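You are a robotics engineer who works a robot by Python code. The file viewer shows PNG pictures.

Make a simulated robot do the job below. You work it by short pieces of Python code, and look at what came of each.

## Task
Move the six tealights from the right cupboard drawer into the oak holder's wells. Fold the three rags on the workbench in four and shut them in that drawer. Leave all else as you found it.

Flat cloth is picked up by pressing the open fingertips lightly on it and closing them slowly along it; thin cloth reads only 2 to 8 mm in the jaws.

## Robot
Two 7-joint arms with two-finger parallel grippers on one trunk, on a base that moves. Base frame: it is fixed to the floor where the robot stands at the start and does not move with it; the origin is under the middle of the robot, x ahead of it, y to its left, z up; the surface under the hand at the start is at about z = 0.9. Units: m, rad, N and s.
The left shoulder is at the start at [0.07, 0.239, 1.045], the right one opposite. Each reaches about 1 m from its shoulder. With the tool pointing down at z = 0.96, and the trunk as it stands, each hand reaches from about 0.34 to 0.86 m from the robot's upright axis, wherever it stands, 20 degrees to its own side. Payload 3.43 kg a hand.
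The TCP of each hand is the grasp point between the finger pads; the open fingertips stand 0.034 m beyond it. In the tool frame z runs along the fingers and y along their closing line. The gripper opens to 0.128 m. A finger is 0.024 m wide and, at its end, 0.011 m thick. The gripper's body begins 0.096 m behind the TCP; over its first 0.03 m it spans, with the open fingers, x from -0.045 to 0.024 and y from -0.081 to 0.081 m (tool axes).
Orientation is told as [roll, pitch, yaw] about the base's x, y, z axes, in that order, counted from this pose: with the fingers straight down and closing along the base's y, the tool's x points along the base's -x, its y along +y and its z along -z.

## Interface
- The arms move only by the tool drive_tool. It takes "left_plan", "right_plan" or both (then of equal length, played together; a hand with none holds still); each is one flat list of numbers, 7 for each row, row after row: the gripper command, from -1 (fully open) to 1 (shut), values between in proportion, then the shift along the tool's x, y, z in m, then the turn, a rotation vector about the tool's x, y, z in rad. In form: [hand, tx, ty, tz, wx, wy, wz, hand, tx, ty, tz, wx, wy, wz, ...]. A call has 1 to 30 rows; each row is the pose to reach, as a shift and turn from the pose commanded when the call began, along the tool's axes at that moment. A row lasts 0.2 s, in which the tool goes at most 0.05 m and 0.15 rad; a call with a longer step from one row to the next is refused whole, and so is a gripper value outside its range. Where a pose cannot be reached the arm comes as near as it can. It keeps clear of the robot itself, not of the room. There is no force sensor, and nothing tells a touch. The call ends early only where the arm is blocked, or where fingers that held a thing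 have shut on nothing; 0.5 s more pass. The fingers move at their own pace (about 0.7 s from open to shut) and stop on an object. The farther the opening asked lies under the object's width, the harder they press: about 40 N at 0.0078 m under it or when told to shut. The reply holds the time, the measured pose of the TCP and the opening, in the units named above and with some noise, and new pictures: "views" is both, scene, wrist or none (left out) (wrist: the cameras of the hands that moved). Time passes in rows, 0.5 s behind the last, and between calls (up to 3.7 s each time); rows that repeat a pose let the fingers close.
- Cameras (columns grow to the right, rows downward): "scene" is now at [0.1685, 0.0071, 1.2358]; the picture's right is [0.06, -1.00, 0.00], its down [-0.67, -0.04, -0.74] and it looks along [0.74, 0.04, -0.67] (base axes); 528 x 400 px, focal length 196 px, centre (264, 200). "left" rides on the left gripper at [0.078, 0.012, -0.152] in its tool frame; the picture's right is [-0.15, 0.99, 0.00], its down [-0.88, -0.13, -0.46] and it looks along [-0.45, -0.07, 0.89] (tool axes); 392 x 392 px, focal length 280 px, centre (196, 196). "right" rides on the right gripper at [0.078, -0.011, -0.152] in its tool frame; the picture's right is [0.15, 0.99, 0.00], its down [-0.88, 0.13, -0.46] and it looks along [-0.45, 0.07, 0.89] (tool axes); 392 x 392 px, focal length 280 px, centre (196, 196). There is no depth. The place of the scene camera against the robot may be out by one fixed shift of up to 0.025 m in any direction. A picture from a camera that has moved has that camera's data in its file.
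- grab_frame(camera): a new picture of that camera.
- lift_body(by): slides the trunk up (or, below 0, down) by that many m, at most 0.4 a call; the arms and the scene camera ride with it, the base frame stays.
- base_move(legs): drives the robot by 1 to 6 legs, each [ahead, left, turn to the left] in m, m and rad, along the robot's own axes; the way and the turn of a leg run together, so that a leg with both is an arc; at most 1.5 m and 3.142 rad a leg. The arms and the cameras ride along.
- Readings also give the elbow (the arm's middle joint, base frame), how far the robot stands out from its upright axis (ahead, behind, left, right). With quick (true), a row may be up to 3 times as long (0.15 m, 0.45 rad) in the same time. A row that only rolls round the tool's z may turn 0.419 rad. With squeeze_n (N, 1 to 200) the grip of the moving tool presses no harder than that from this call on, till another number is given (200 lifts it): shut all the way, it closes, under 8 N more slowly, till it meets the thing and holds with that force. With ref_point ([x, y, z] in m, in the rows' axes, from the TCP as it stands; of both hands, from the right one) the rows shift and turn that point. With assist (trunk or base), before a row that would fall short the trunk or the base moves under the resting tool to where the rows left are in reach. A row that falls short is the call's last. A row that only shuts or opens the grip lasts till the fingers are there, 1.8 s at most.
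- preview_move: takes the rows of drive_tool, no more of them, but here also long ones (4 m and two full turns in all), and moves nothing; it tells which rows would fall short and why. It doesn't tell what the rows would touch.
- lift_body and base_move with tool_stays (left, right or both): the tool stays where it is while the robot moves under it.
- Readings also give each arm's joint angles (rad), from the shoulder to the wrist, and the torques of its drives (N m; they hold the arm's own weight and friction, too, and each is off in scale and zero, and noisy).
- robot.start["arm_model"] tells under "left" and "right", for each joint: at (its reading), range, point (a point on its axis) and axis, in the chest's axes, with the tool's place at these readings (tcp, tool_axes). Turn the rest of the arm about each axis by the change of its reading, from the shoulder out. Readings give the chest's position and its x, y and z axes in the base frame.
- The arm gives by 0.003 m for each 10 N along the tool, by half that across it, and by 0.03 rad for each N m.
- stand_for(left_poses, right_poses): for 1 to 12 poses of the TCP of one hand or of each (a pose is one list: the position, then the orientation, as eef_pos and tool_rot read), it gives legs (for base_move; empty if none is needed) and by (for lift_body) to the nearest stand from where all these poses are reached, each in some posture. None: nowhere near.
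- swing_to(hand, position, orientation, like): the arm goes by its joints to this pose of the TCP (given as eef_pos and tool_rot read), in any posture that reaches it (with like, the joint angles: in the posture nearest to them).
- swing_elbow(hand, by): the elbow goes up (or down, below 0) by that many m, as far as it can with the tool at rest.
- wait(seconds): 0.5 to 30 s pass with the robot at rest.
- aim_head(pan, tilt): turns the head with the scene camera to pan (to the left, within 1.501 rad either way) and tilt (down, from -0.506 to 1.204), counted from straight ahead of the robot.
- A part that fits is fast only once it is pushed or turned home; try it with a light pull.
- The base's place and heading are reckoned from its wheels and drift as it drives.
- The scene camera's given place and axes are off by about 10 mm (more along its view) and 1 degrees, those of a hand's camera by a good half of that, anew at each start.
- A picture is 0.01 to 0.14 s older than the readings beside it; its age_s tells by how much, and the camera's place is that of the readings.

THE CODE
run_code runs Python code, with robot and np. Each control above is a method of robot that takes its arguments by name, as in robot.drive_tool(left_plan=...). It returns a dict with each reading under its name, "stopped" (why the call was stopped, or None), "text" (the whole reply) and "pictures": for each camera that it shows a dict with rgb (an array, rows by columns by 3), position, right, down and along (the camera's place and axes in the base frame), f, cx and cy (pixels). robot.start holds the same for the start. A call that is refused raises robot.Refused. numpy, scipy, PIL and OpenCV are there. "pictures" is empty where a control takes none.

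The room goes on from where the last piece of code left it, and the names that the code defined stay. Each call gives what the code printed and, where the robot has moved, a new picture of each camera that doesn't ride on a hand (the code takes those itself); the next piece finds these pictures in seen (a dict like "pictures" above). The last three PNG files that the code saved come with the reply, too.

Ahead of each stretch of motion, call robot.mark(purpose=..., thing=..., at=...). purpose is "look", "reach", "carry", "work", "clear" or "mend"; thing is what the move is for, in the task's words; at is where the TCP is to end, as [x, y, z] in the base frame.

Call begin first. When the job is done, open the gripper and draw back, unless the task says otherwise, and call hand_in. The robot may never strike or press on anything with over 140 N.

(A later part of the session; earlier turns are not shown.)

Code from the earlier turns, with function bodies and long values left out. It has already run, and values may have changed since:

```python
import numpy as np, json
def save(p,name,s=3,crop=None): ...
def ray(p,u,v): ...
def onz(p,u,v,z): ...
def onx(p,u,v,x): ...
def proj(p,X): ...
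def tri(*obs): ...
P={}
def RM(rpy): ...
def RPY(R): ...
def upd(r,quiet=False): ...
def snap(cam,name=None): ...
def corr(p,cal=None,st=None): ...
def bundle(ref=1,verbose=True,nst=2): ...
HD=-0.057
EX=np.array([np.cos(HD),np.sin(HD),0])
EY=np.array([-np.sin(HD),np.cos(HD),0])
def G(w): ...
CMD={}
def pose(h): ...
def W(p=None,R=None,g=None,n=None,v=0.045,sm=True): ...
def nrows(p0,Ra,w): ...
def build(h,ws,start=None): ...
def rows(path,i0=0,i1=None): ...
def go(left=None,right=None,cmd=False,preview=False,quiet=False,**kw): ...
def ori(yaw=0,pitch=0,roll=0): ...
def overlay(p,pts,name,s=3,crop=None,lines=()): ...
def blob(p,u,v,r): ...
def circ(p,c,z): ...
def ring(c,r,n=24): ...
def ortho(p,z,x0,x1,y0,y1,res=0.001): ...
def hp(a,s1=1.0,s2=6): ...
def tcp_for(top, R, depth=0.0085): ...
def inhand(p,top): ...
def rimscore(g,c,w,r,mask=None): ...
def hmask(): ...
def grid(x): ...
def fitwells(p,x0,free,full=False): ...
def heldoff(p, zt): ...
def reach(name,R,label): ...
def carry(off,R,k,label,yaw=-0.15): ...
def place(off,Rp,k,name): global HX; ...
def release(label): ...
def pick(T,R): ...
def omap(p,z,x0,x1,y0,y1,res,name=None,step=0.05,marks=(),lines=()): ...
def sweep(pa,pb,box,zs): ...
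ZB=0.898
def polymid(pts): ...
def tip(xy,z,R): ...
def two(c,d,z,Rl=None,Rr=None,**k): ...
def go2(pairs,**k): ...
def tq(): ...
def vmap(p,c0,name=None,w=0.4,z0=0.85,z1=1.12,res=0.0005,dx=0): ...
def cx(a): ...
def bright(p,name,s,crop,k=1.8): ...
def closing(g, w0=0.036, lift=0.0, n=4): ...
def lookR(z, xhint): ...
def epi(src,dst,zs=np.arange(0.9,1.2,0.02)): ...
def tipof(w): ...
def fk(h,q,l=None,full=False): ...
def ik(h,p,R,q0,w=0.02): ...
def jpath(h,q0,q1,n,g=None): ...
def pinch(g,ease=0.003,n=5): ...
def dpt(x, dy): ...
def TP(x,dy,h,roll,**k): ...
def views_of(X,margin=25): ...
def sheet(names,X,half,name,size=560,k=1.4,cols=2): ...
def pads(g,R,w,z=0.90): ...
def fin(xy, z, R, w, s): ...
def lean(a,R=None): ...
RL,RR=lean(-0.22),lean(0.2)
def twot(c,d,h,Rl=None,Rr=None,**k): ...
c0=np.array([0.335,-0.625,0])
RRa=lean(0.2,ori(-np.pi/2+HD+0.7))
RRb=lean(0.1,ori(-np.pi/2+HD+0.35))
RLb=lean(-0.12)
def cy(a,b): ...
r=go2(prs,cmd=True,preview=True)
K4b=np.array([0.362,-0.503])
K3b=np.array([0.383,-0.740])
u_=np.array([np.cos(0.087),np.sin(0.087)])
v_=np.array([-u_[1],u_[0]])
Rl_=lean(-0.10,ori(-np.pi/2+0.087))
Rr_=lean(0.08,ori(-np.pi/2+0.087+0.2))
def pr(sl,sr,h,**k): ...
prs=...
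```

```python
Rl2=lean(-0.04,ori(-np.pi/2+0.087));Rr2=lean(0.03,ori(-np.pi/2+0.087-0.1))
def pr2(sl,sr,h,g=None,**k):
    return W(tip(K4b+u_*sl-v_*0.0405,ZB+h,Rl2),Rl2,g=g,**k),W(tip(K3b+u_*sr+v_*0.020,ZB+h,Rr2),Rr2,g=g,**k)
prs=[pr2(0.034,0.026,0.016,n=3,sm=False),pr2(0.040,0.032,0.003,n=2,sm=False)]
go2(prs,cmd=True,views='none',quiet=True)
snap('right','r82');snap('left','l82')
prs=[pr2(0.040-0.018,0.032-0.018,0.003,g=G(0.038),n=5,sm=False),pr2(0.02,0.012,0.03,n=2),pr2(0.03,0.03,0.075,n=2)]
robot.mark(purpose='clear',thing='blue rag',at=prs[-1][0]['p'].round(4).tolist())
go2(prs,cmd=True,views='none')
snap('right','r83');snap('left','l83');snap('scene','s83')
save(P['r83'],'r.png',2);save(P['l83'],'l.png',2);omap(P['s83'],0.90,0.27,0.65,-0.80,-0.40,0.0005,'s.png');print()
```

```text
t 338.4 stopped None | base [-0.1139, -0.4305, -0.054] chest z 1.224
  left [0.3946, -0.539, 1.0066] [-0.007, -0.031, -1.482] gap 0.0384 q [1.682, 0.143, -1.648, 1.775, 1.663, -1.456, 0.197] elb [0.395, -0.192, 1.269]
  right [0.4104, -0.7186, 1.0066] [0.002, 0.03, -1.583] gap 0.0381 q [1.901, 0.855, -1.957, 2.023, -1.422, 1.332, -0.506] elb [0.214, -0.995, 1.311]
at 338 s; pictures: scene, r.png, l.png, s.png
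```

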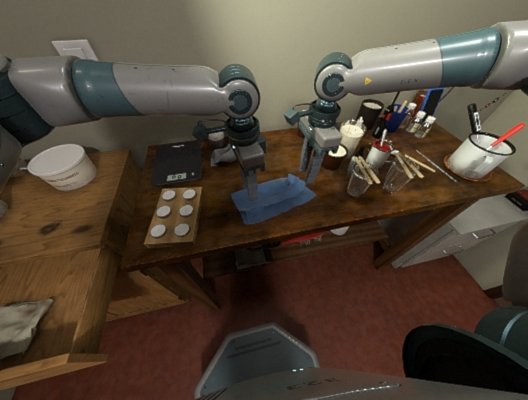

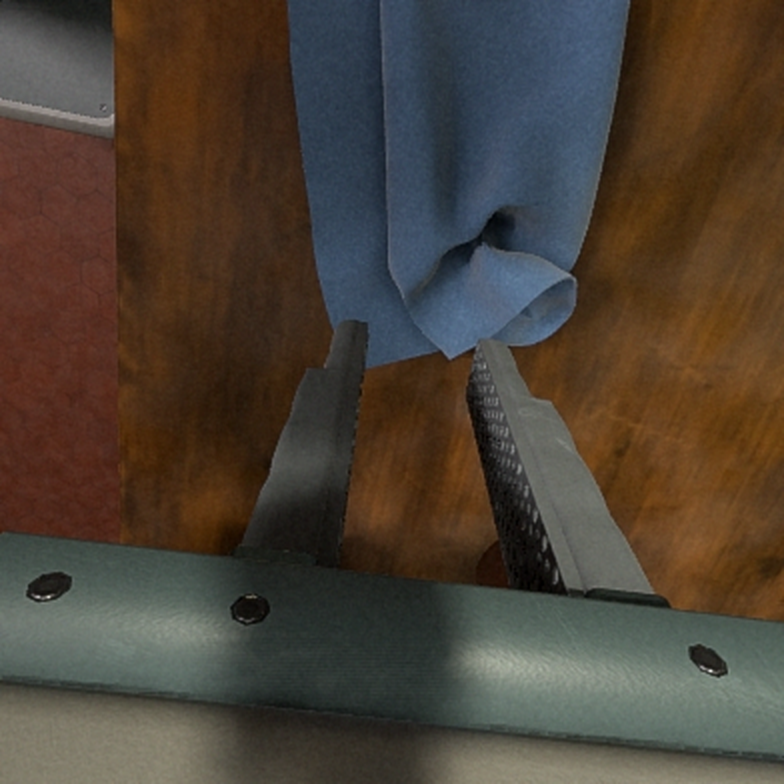

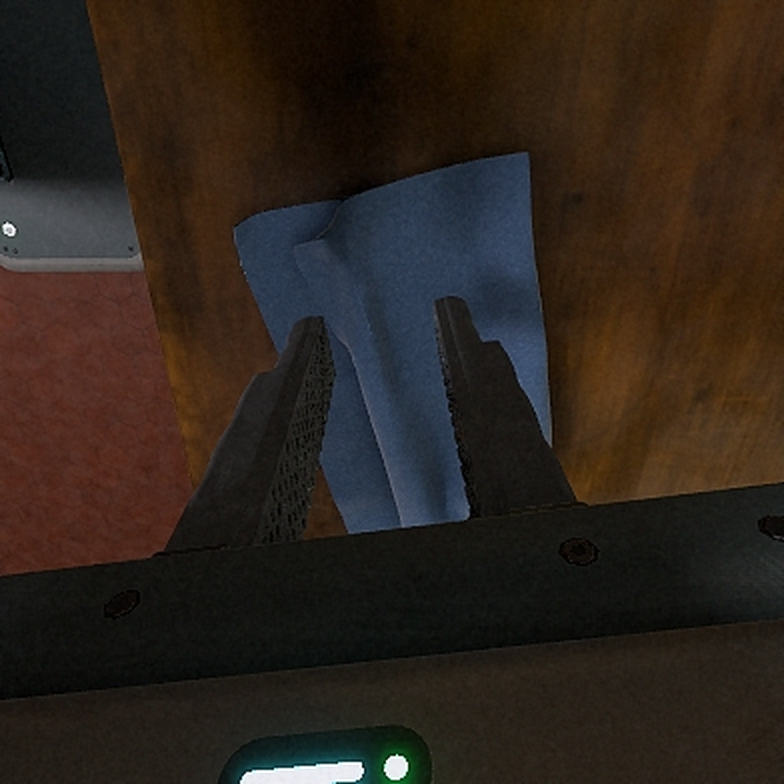

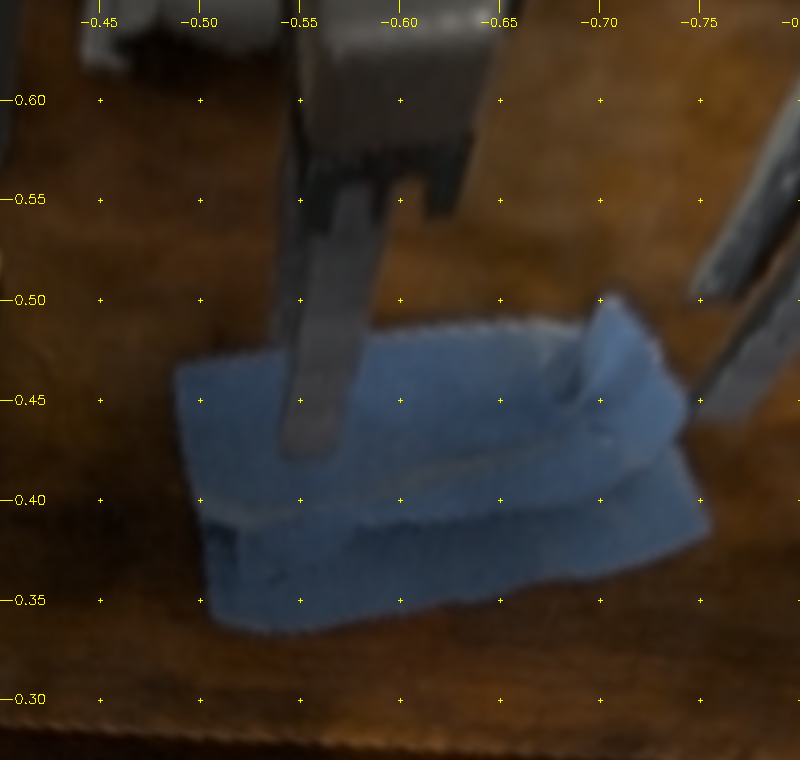

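```python
bright(P['l83'],'a.png',5.5,(105,65,290,270),2.2);bright(P['r83'],'b.png',5.5,(135,0,325,195),1.6);bright(P['s83'],'c.png',11,(225,165,325,230),1.7)
cl,cr=corr(P['l83']),corr(P['r83'])
for n_,c,u,v,z in(('K4',cl,233,228,.90),('foldL',cl,528,153,.903),('K1',cl,297,247,.905),('sidebend',cl,345,200,.91),('edgeL',cl,352,350,.905),('edgeM',cl,400,520,.905),('botM',cl,346,530,.90),('foldM',cl,550,440,.903),
   ('K3',cr,340,372,.90),('K2',cr,450,357,.905),('bend',cr,407,307,.905),('edge',cr,388,250,.905),('edge2',cr,381,5,.905),('bot',cr,290,5,.90),('fold',cr,630,5,.903),('foldR',cr,578,275,.91),('botR',cr,535,345,.90),('apex',cr,483,243,.915)):
    print(n_,onz(c,u/2,v/2,z).round(4))
```

```text
K4 [ 0.3269 -0.5133  0.9   ]
foldL [ 0.458  -0.4889  0.903 ]
K1 [ 0.3556 -0.5223  0.905 ]
sidebend [ 0.3797 -0.5023  0.91  ]
edgeL [ 0.3757 -0.5748  0.905 ]
edgeM [ 0.394  -0.6873  0.905 ]
botM [ 0.3604 -0.6979  0.9   ]
foldM [ 0.4791 -0.6364  0.903 ]
K3 [ 0.3804 -0.7561  0.9   ]
K2 [ 0.4331 -0.7389  0.905 ]
bend [ 0.4087 -0.7168  0.905 ]
edge [ 0.3965 -0.6918  0.905 ]
edge2 [ 0.382  -0.6012  0.905 ]
bot [ 0.347 -0.605  0.9  ]
fold [ 0.4761 -0.5884  0.903 ]
foldR [ 0.4821 -0.6905  0.91  ]
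botR [ 0.4742 -0.729   0.9   ]
apex [ 0.4363 -0.6815  0.915 ]
at 338 s; pictures: a.png, b.png, c.png
```

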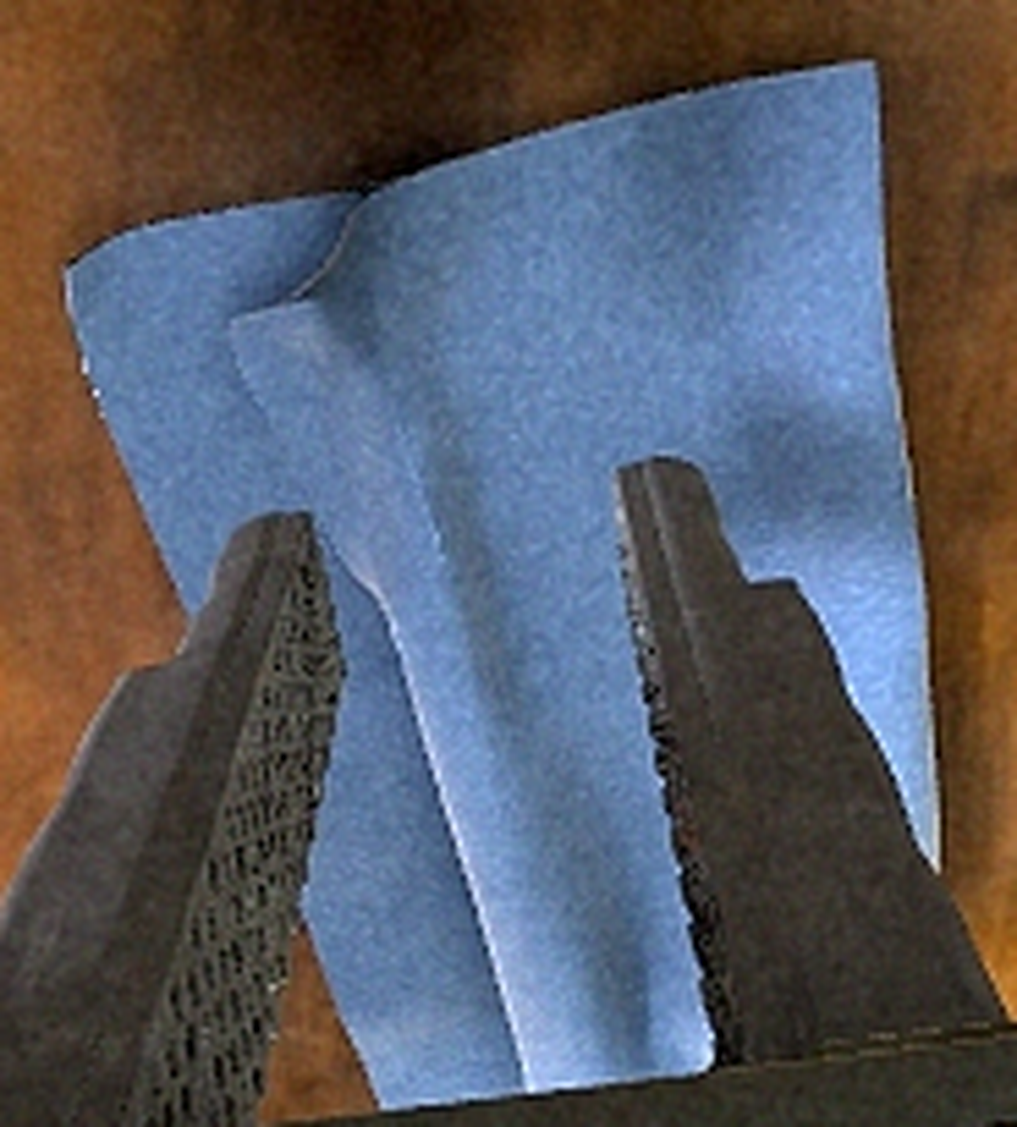

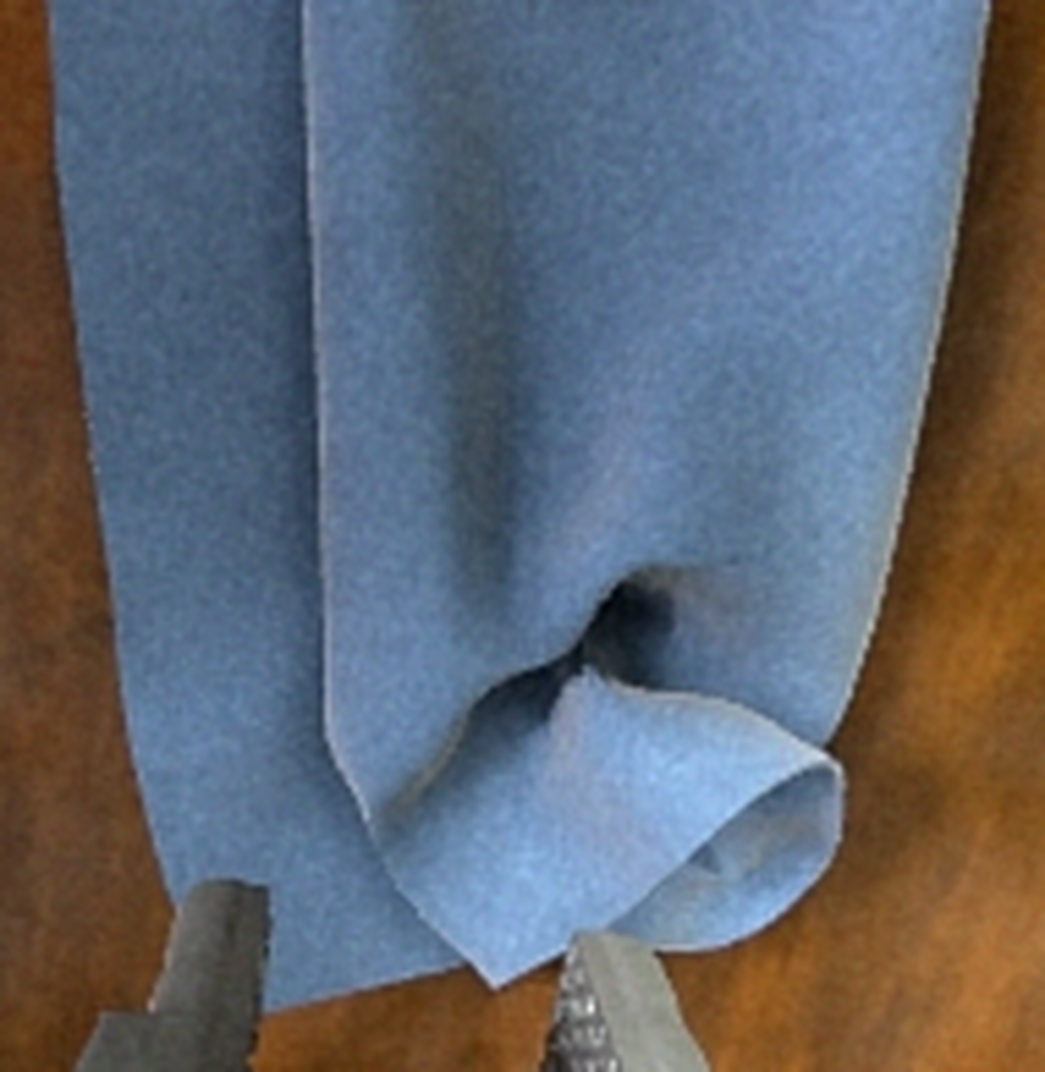

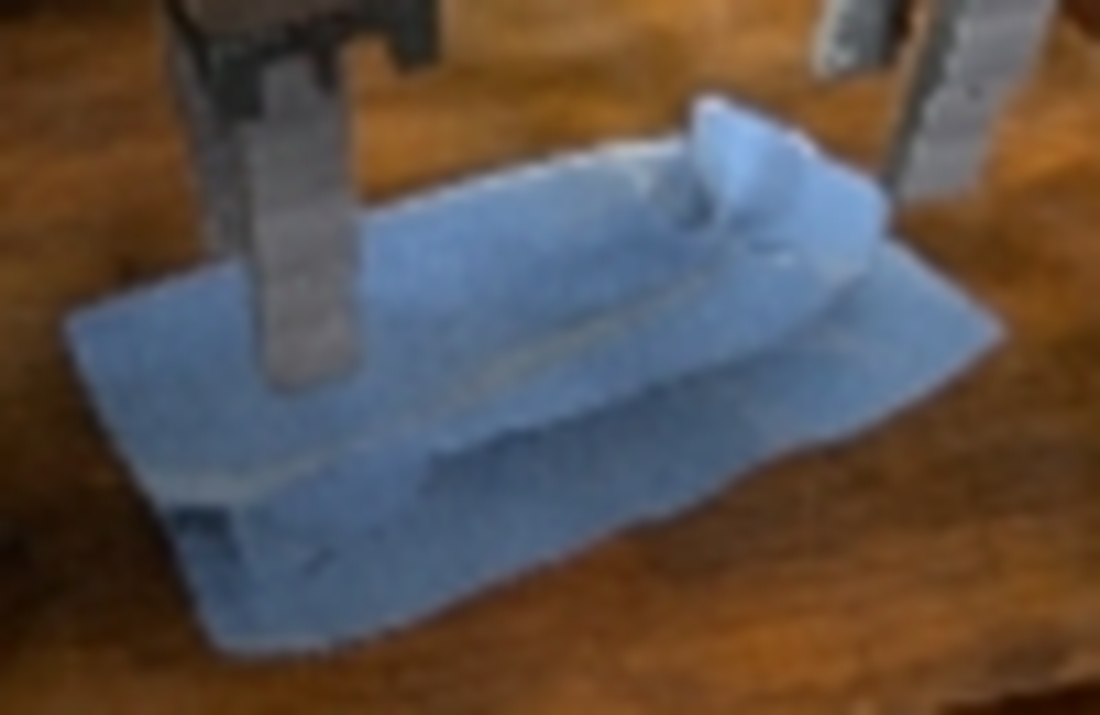

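```python
cs=corr(P['s83'])
S_=lambda u,v:(cs,225+u/11,165+v/11)
L_=lambda u,v:(cl,105+u/5.5,65+v/5.5)
R_=lambda u,v:(cr,135+u/5.5,v/5.5)
print('K4',tri(S_(220,650),L_(66,270)));print('foldL',tri(S_(65,325),L_(877,62)));print('K1',tri(S_(255,590),L_(232,320)));print('crest',tri(S_(232,510),L_(297,297)));print('kink',tri(S_(430,460),L_(385,605)))
print('K3',tri(S_(1005,332),R_(190,1025)));print('K2',tri(S_(890,212),R_(497,988)));print('loop',tri(S_(705,97),R_(835,760)));print('apex',tri(S_(718,215),R_(585,672)));print('bend',tri(S_(850,272),R_(378,850)))
```

```text
K4 (array([ 0.3315, -0.5078,  0.9155]), [0.0022, 0.0022])
foldL (array([ 0.4573, -0.4877,  0.9073]), [0.0005, 0.0005])
K1 (array([ 0.3541, -0.5208,  0.9043]), [0.0013, 0.0013])
crest (array([ 0.3681, -0.5164,  0.9218]), [0.0016, 0.0016])
kink (array([ 0.3759, -0.5734,  0.9121]), [0.0018, 0.0018])
K3 (array([ 0.3804, -0.7534,  0.9052]), [0.0008, 0.0008])
K2 (array([ 0.4335, -0.7394,  0.9061]), [0.0002, 0.0002])
loop (array([ 0.4716, -0.6882,  0.9331]), [0.0015, 0.0015])
apex (array([ 0.4354, -0.6815,  0.9197]), [0.0002, 0.0002])
bend (array([ 0.4087, -0.7148,  0.9128]), [0.0007, 0.0007])
at 338 s; pictures: none, as the robot has not moved
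```

```python
Rl3=ori(-np.pi/2+0.28);Rr3=ori(-np.pi/2)
gl=tip((0.3715,-0.532),0.9036,Rl3);gr=tip((0.4325,-0.722),0.9032,Rr3)
robot.mark(purpose='mend',thing='blue rag, corners of the top layer',at=gl.round(4).tolist())
go(left=[W(gl+[0,0,0.035],Rl3,g=G(0.042),n=2),W(gl,n=2,sm=False),W(g=G(0.012),n=3),W(g=1,n=1)],right=[W(gr+[0,0,0.035],Rr3,g=G(0.046),n=2),W(gr,n=2,sm=False),W(g=G(0.012),n=3),W(g=1,n=1)],cmd=True,views='none')
go(left=[W(gl+[0,0,0.022],n=2)],right=[W(gr+[-0.008,-0.004,0.025],n=2)],cmd=True,views='none')
snap('right','r84');snap('left','l84');snap('scene','s84')
bright(P['r84'],'r.png',2.5,(60,0,392,280),1.4);bright(P['l84'],'l.png',2.5,(60,0,392,280),2);bright(P['s84'],'c.png',10,(220,160,325,230),1.7);print()
```

```text
t 351.2 stopped None | base [-0.1139, -0.4305, -0.054] chest z 1.2252
  left [0.3711, -0.5318, 0.9374] [0.0, 0.0, -1.29] gap 0.0077 q [1.607, 0.129, -1.749, 1.834, 1.557, -1.395, 0.471] elb [0.397, -0.199, 1.235]
  right [0.4322, -0.7222, 0.9375] [-0.002, 0.003, -1.571] gap 0.0038 q [1.777, 0.808, -1.997, 1.941, -1.536, 1.26, -0.531] elb [0.237, -0.982, 1.277]
t 352.2 stopped None | base [-0.1139, -0.4306, -0.054] chest z 1.2251
  left [0.3711, -0.5318, 0.959] [0.0, 0.002, -1.29] gap 0.0077 q [1.635, 0.133, -1.721, 1.841, 1.592, -1.419, 0.471] elb [0.396, -0.197, 1.248]
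  right [0.4245, -0.7266, 0.9612] [-0.002, 0.002, -1.571] gap 0.0038 q [1.815, 0.833, -1.977, 1.972, -1.506, 1.3, -0.529] elb [0.228, -0.989, 1.288]
at 352 s; pictures: scene, r.png, l.png, c.png
```

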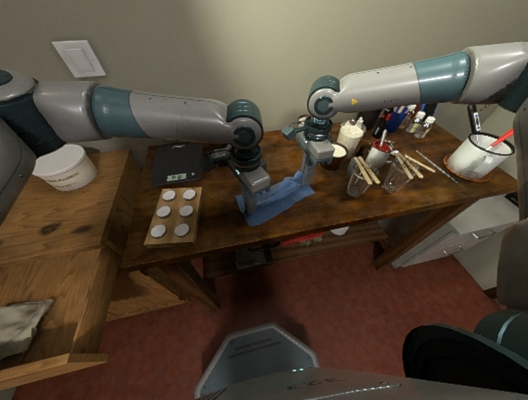

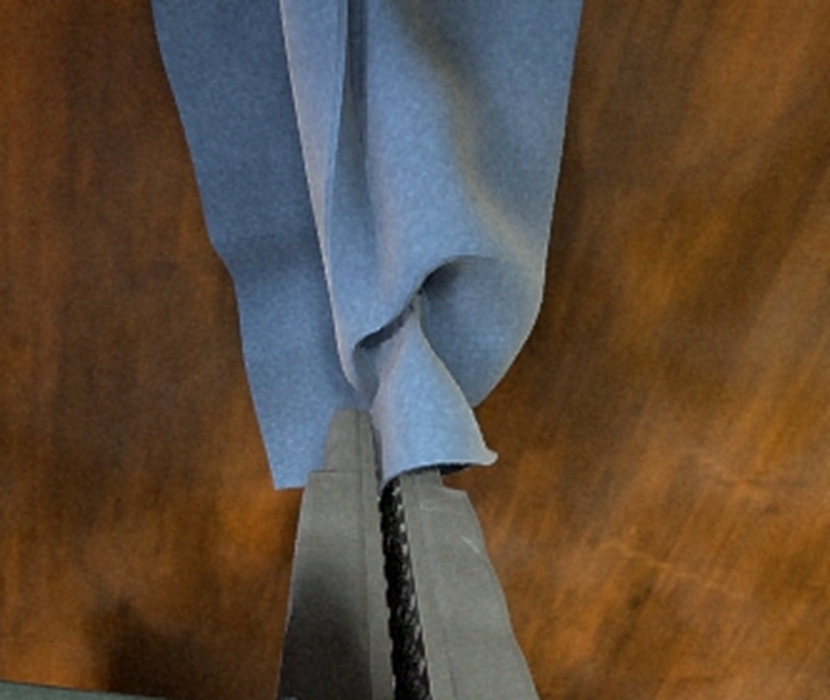

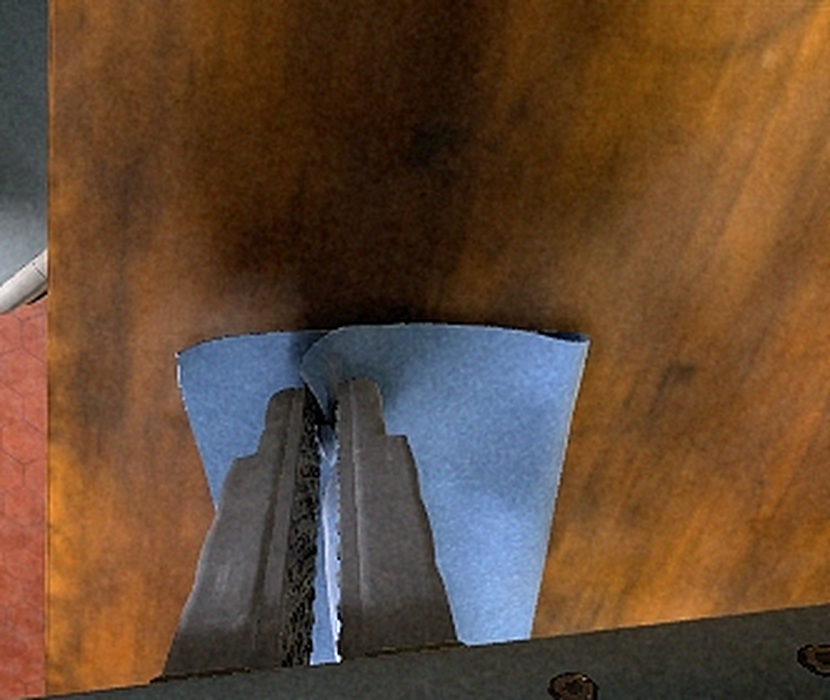

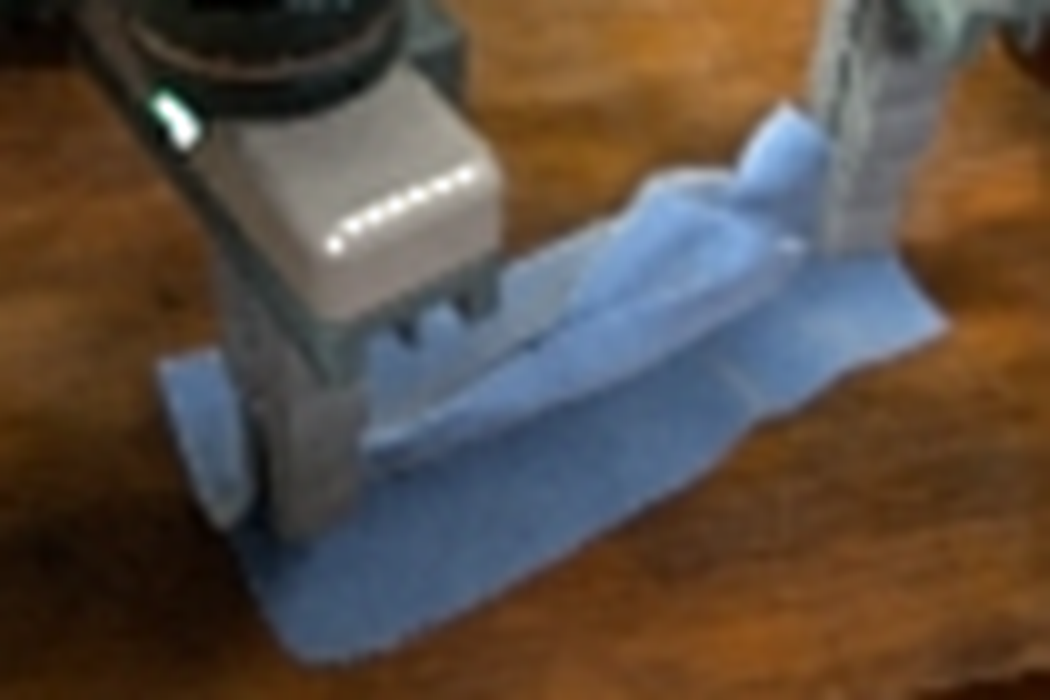

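```python
Rl4=ori(-np.pi/2+0.2);Rr4=ori(-np.pi/2-0.5)
L=[W(tip((0.358,-0.532),0.935,Rl4),Rl4,n=3),W(tip((0.348,-0.533),0.912,Rl4),n=2,sm=False)]
Rr=[W(tip((0.403,-0.738),0.938,Rr4),ori(-np.pi/2-0.35),n=3),W(tip((0.390,-0.741),0.913,Rr4),Rr4,n=2,sm=False)]
robot.mark(purpose='work',thing='blue rag, first fold',at=L[-1]['p'].round(4).tolist())
go(left=L,right=Rr,cmd=True,views='none')
snap('right','r85');snap('left','l85');snap('scene','s85')
bright(P['r85'],'r.png',2.5,(30,0,392,280),1.4);bright(P['l85'],'l.png',2.5,(60,0,392,280),2);bright(P['s85'],'c.png',10,(220,160,325,235),1.7);print()
```

```text
t 353.9 stopped None | base [-0.1138, -0.4305, -0.054] chest z 1.2247
  left [0.347, -0.5341, 0.9459] [0.0, -0.002, -1.372] gap 0.0077 q [1.614, 0.12, -1.731, 1.899, 1.557, -1.407, 0.461] elb [0.397, -0.202, 1.238]
  right [0.3892, -0.7401, 0.9469] [0.0, 0.007, -2.068] gap 0.0038 q [1.819, 0.904, -2.018, 2.082, -1.562, 1.272, 0.014] elb [0.205, -1.01, 1.282]
at 354 s; pictures: scene, r.png, l.png, c.png
```

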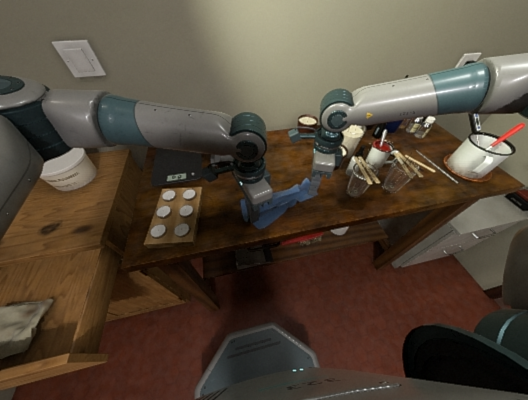

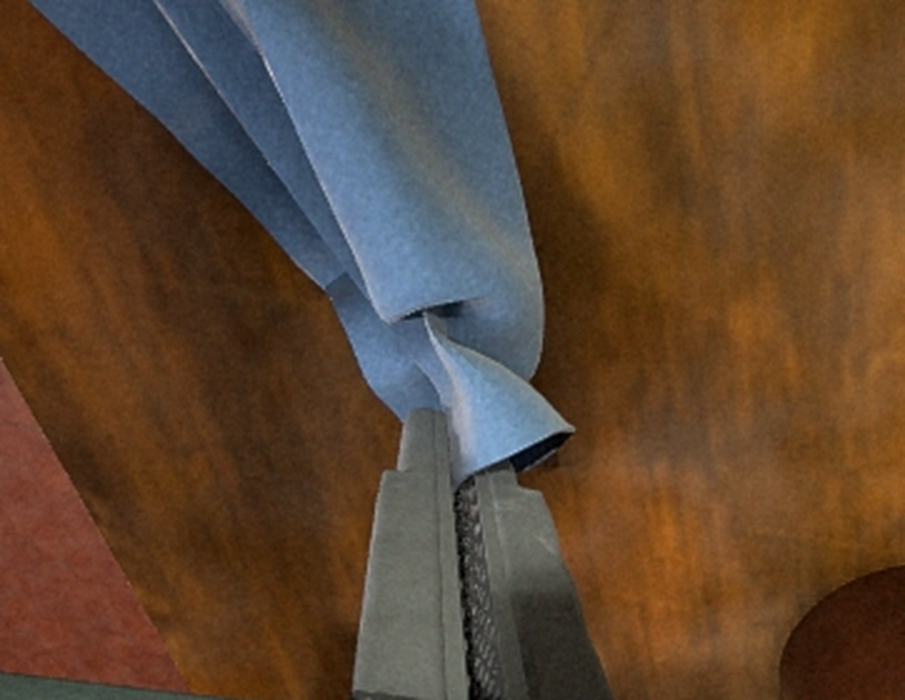

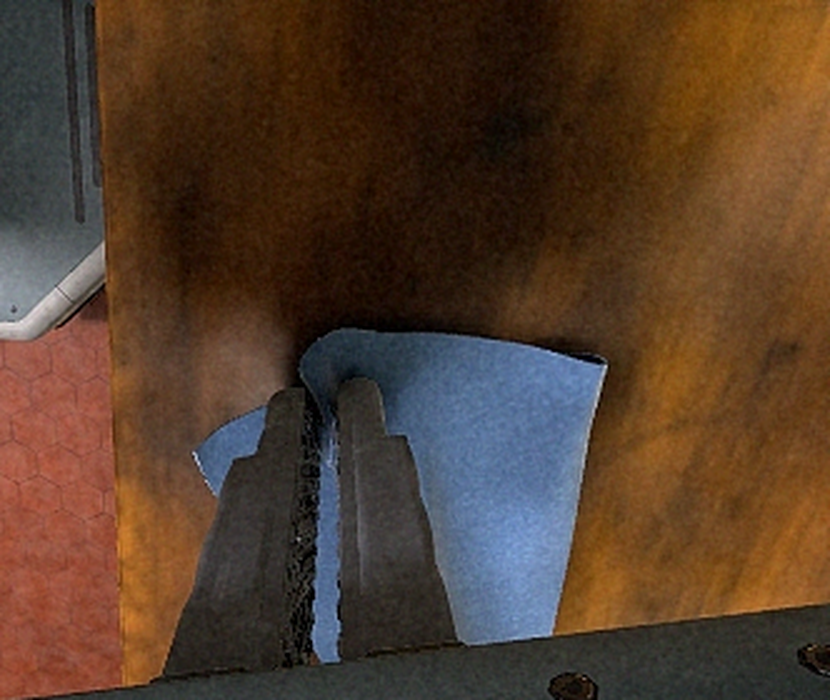

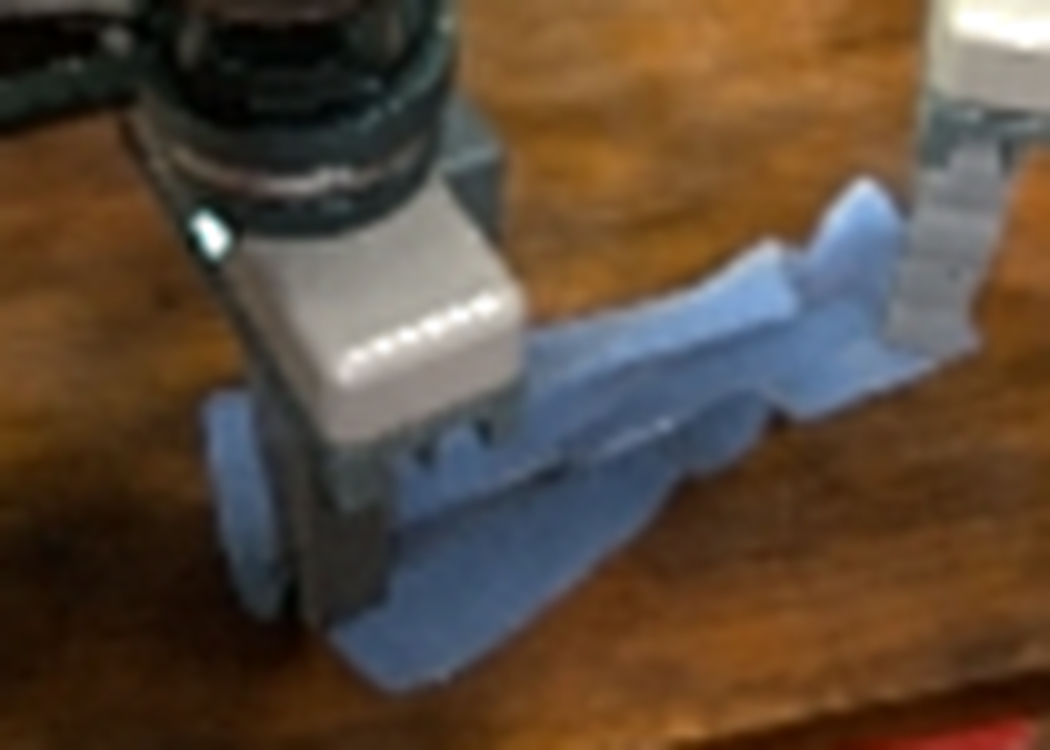

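```python
Rl5=ori(-np.pi/2+0.1);Rr5=ori(-np.pi/2-0.1)
def pp(l,r,h,Rl=Rl5,Rr=Rr5,**k): return W(tip(l,ZB+h,Rl),Rl,**k),W(tip(r,ZB+h,Rr),Rr,**k)
prs=[pp((0.365,-0.53),(0.40,-0.732),0.06,Rl4,Rr4,n=2),pp((0.41,-0.522),(0.435,-0.724),0.11,n=3),pp((0.475,-0.517),(0.485,-0.72),0.10,n=3),pp((0.53,-0.515),(0.535,-0.718),0.045,n=3),pp((0.548,-0.515),(0.552,-0.718),0.008,n=2,sm=False)]
robot.mark(purpose='mend',thing='blue rag, open it out again',at=prs[-1][0]['p'].round(4).tolist())
go2(prs,cmd=True,views='none')
snap('right','r86');snap('left','l86');snap('scene','s86')
save(P['r86'],'r.png',2);bright(P['l86'],'l.png',2,(0,0,392,392),1.8);omap(P['s86'],0.90,0.27,0.65,-0.80,-0.40,0.0005,'s.png');print()
```

```text
t 357.2 stopped None | base [-0.1139, -0.4305, -0.054] chest z 1.2236
  left [0.5476, -0.5151, 0.94] [0.0, 0.004, -1.47] gap 0.0077 q [1.574, 0.098, -1.707, 1.265, 1.611, -1.443, -0.25] elb [0.397, -0.212, 1.221]
  right [0.5519, -0.7172, 0.94] [0.005, 0.002, -1.669] gap 0.0038 q [1.723, 0.621, -1.951, 1.499, -1.428, 1.286, -0.696] elb [0.291, -0.92, 1.268]
at 357 s; pictures: scene, r.png, l.png, s.png
```

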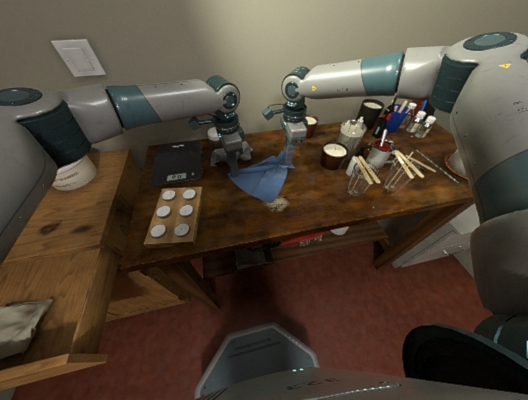

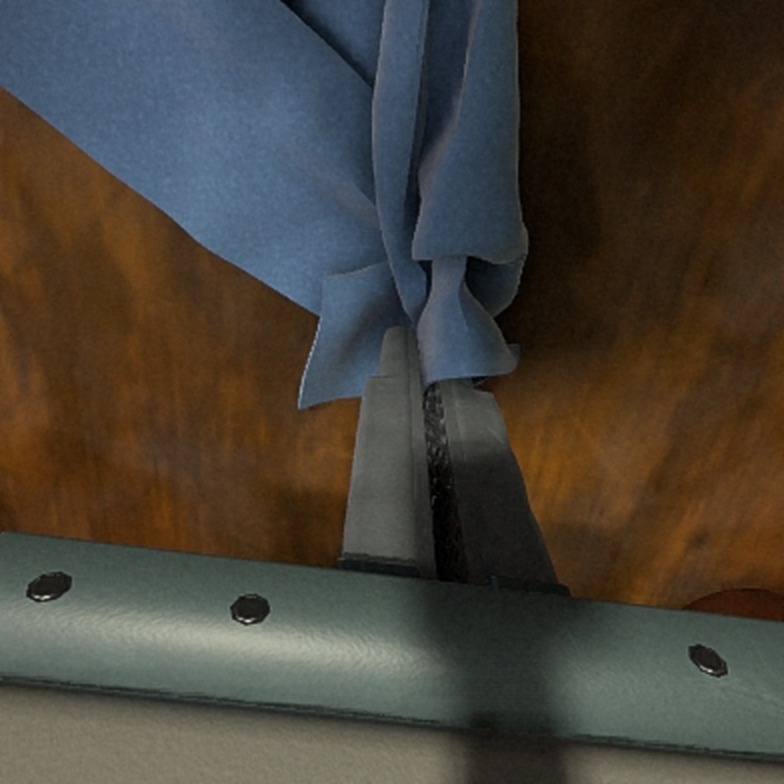

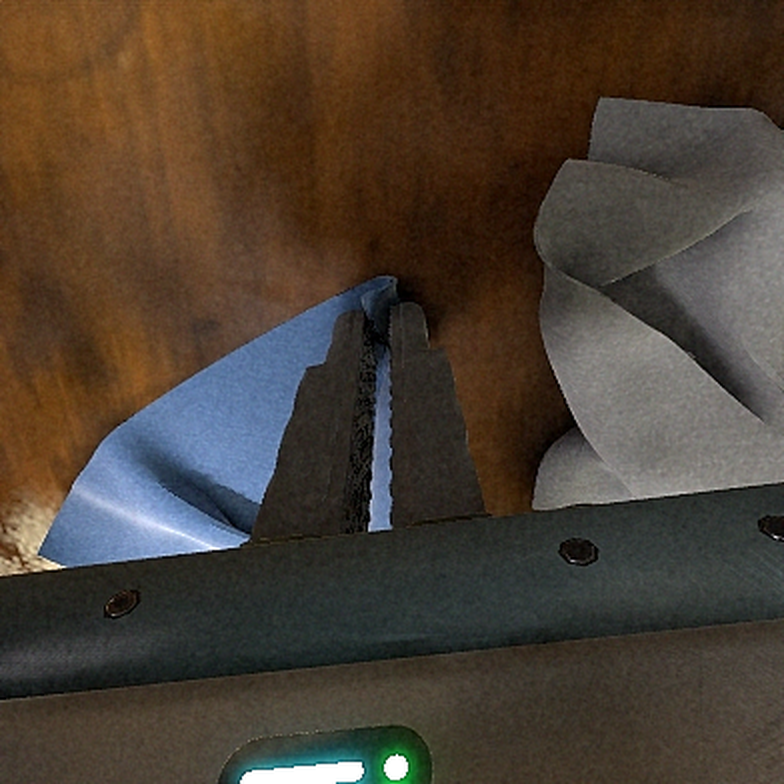

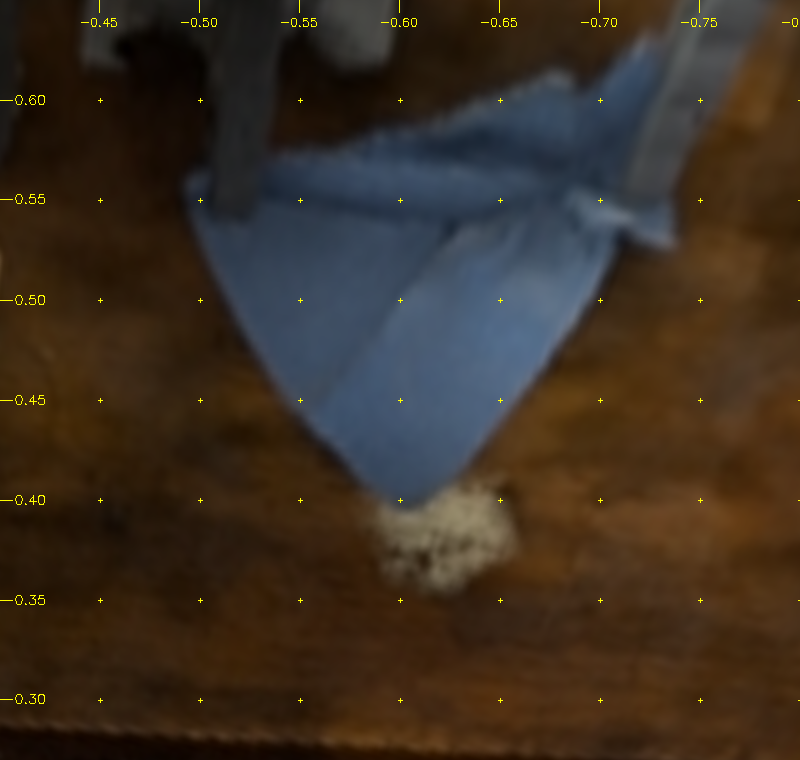

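```python
p0=CMD['right'][0]
robot.mark(purpose='mend',thing='blue rag, free the gathered side',at=[0.53,-0.745,1.02])
go(right=[W(p0,g=G(0.035),n=1,sm=False),W(p0+[0,-0.012,0.045],n=2),W((0.53,-0.745,1.02),ori(-np.pi/2),n=2)],cmd=True,views='none')
snap('right','r87');snap('scene','s87')
bright(P['r87'],'r.png',3.5,(40,0,320,260),1.4);bright(P['s87'],'c.png',10,(220,140,325,215),1.7);print()
```

```text
t 359.2 stopped None | base [-0.1139, -0.4305, -0.054] chest z 1.2242
  left [0.5476, -0.5143, 0.9396] [0.0, 0.004, -1.47] gap 0.0077 q [1.574, 0.101, -1.709, 1.269, 1.609, -1.442, -0.248] elb [0.397, -0.211, 1.221]
  right [0.5296, -0.7442, 1.0194] [0.005, 0.0, -1.569] gap 0.0349 q [1.85, 0.71, -1.923, 1.587, -1.367, 1.396, -0.806] elb [0.26, -0.95, 1.309]
at 359 s; pictures: scene, r.png, c.png
```

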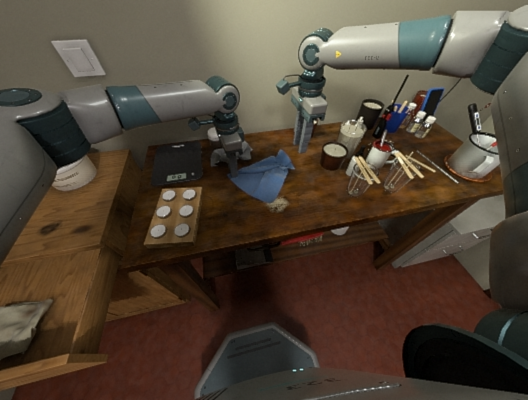

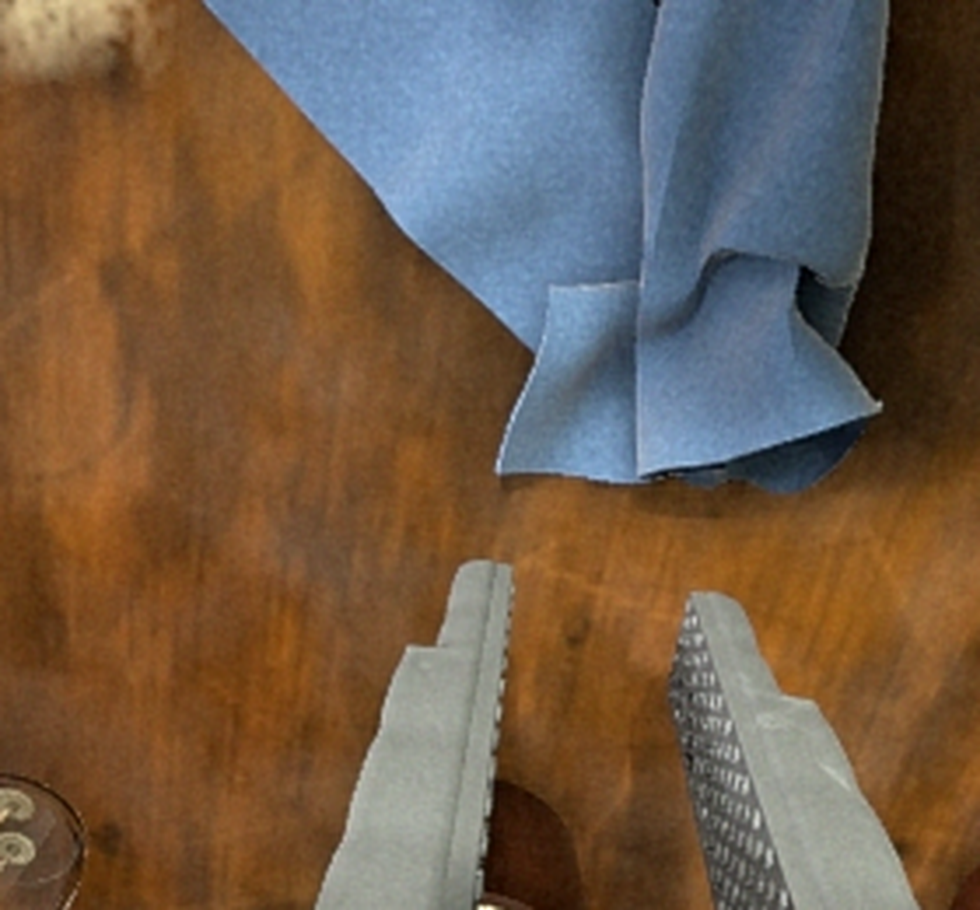

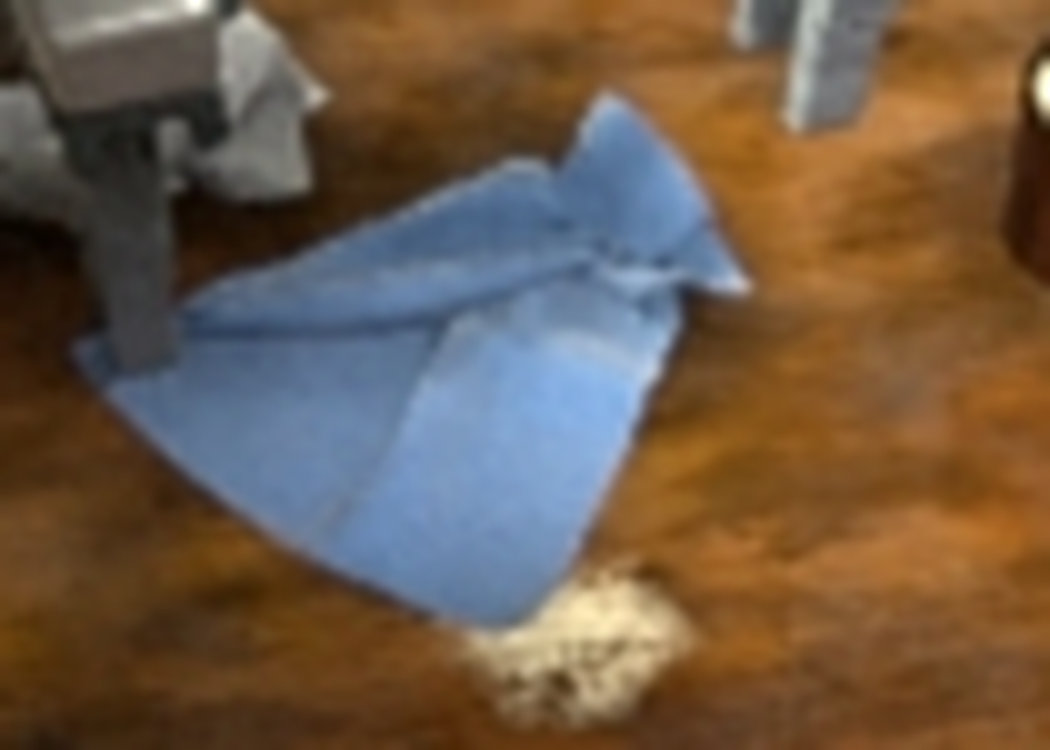

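```python
cr=corr(P['r87']);cs=corr(P['s87'])
R_=lambda u,v:(cr,40+u/3.5,v/3.5);S_=lambda u,v:(cs,220+u/10,140+v/10)
t3=tri(R_(498,472),S_(750,288));print('K3',t3);print('K2',tri(R_(638,477),S_(712,228)));print('Z',tri(R_(550,287),S_(640,292)))
k3=t3[0]
w=0.026
Ra=ori(-np.pi/2-0.2,0,0.28);Rb=ori(-np.pi/2+0.3,0,0.28)
Fa=k3[:2]+[0.0135,0.0135];Fb=Fa+[-0.05,-0.04]
pa=fin(Fa,0.8999,Ra,w,-1);pb=fin(Fb,0.8999,Rb,w,-1)
overlay(P['r87'],[np.r_[Fa,0.905],np.r_[Fb,0.90]],'a.png',3,lines=pads(fin(Fa,0.9,ori(-np.pi/2-0.2),w,-1),ori(-np.pi/2-0.2),w,0.905))
Rr=[W(pa+[0,0,0.04],Ra,g=G(w),n=2),W(pa+[0,0,0.006],n=2),W(pa,n=1,sm=False),W(pb,Rb,n=5,sm=False)]
r=go(right=Rr,cmd=True,preview=True)
```

```text
K3 (array([ 0.5068, -0.7294,  0.9153]), [0.002, 0.002])
K2 (array([ 0.5432, -0.7276,  0.9129]), [0.0004, 0.0004])
Z (array([ 0.5126, -0.686 ,  0.9186]), [0.0014, 0.0014])
rows 11 every row is in reach
at 359 s; pictures: scene, a.png
```

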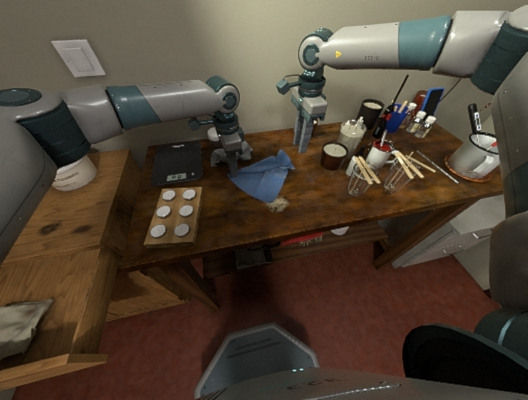

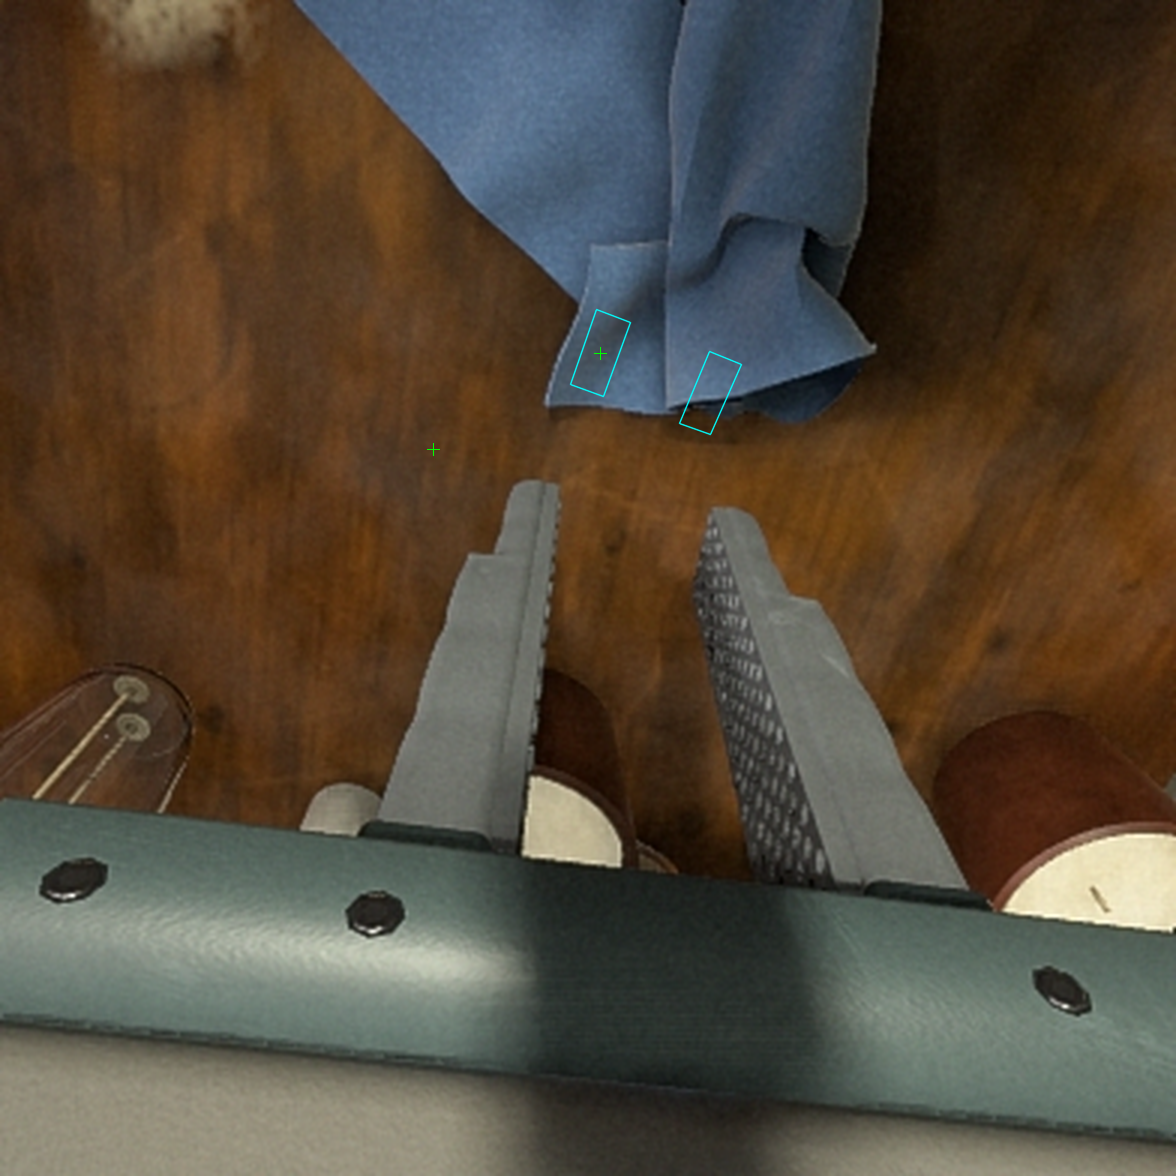

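```python
w0=0.003
Fa=k3[:2]+[0.0105,0.009];Fb=Fa+[-0.052,-0.042]
pa=fin(Fa,0.8999,Ra,w0,-1);pb=fin(Fb,0.8999,Rb,w0,-1)
Rr=[W(pa+[0,0,0.04],Ra,g=G(w0),n=3),W(pa+[0,0,0.006],n=2),W(pa,n=1,sm=False),W(pb,Rb,n=5,sm=False)]
robot.mark(purpose='mend',thing='blue rag, slide a corner out',at=pb.round(4).tolist())
go(right=Rr,cmd=True,views='none')
snap('right','r88');snap('scene','s88');snap('left','l88')
save(P['r88'],'r.png',2.5);bright(P['s88'],'c.png',10,(220,140,330,215),1.7);bright(P['l88'],'l.png',2,(0,0,392,392),1.8);print()
```

```text
t 361.9 stopped None | base [-0.1139, -0.4306, -0.054] chest z 1.2234
  left [0.5472, -0.5145, 0.9398] [0.002, 0.004, -1.47] gap 0.0077 q [1.574, 0.099, -1.707, 1.265, 1.611, -1.442, -0.25] elb [0.397, -0.211, 1.221]
  right [0.4636, -0.7621, 0.9375] [0.286, 0.0, -1.269] gap 0.0032 q [1.798, 0.962, -2.042, 2.014, -1.78, 1.04, -0.824] elb [0.186, -1.025, 1.27]
at 362 s; pictures: scene, r.png, c.png, l.png
```

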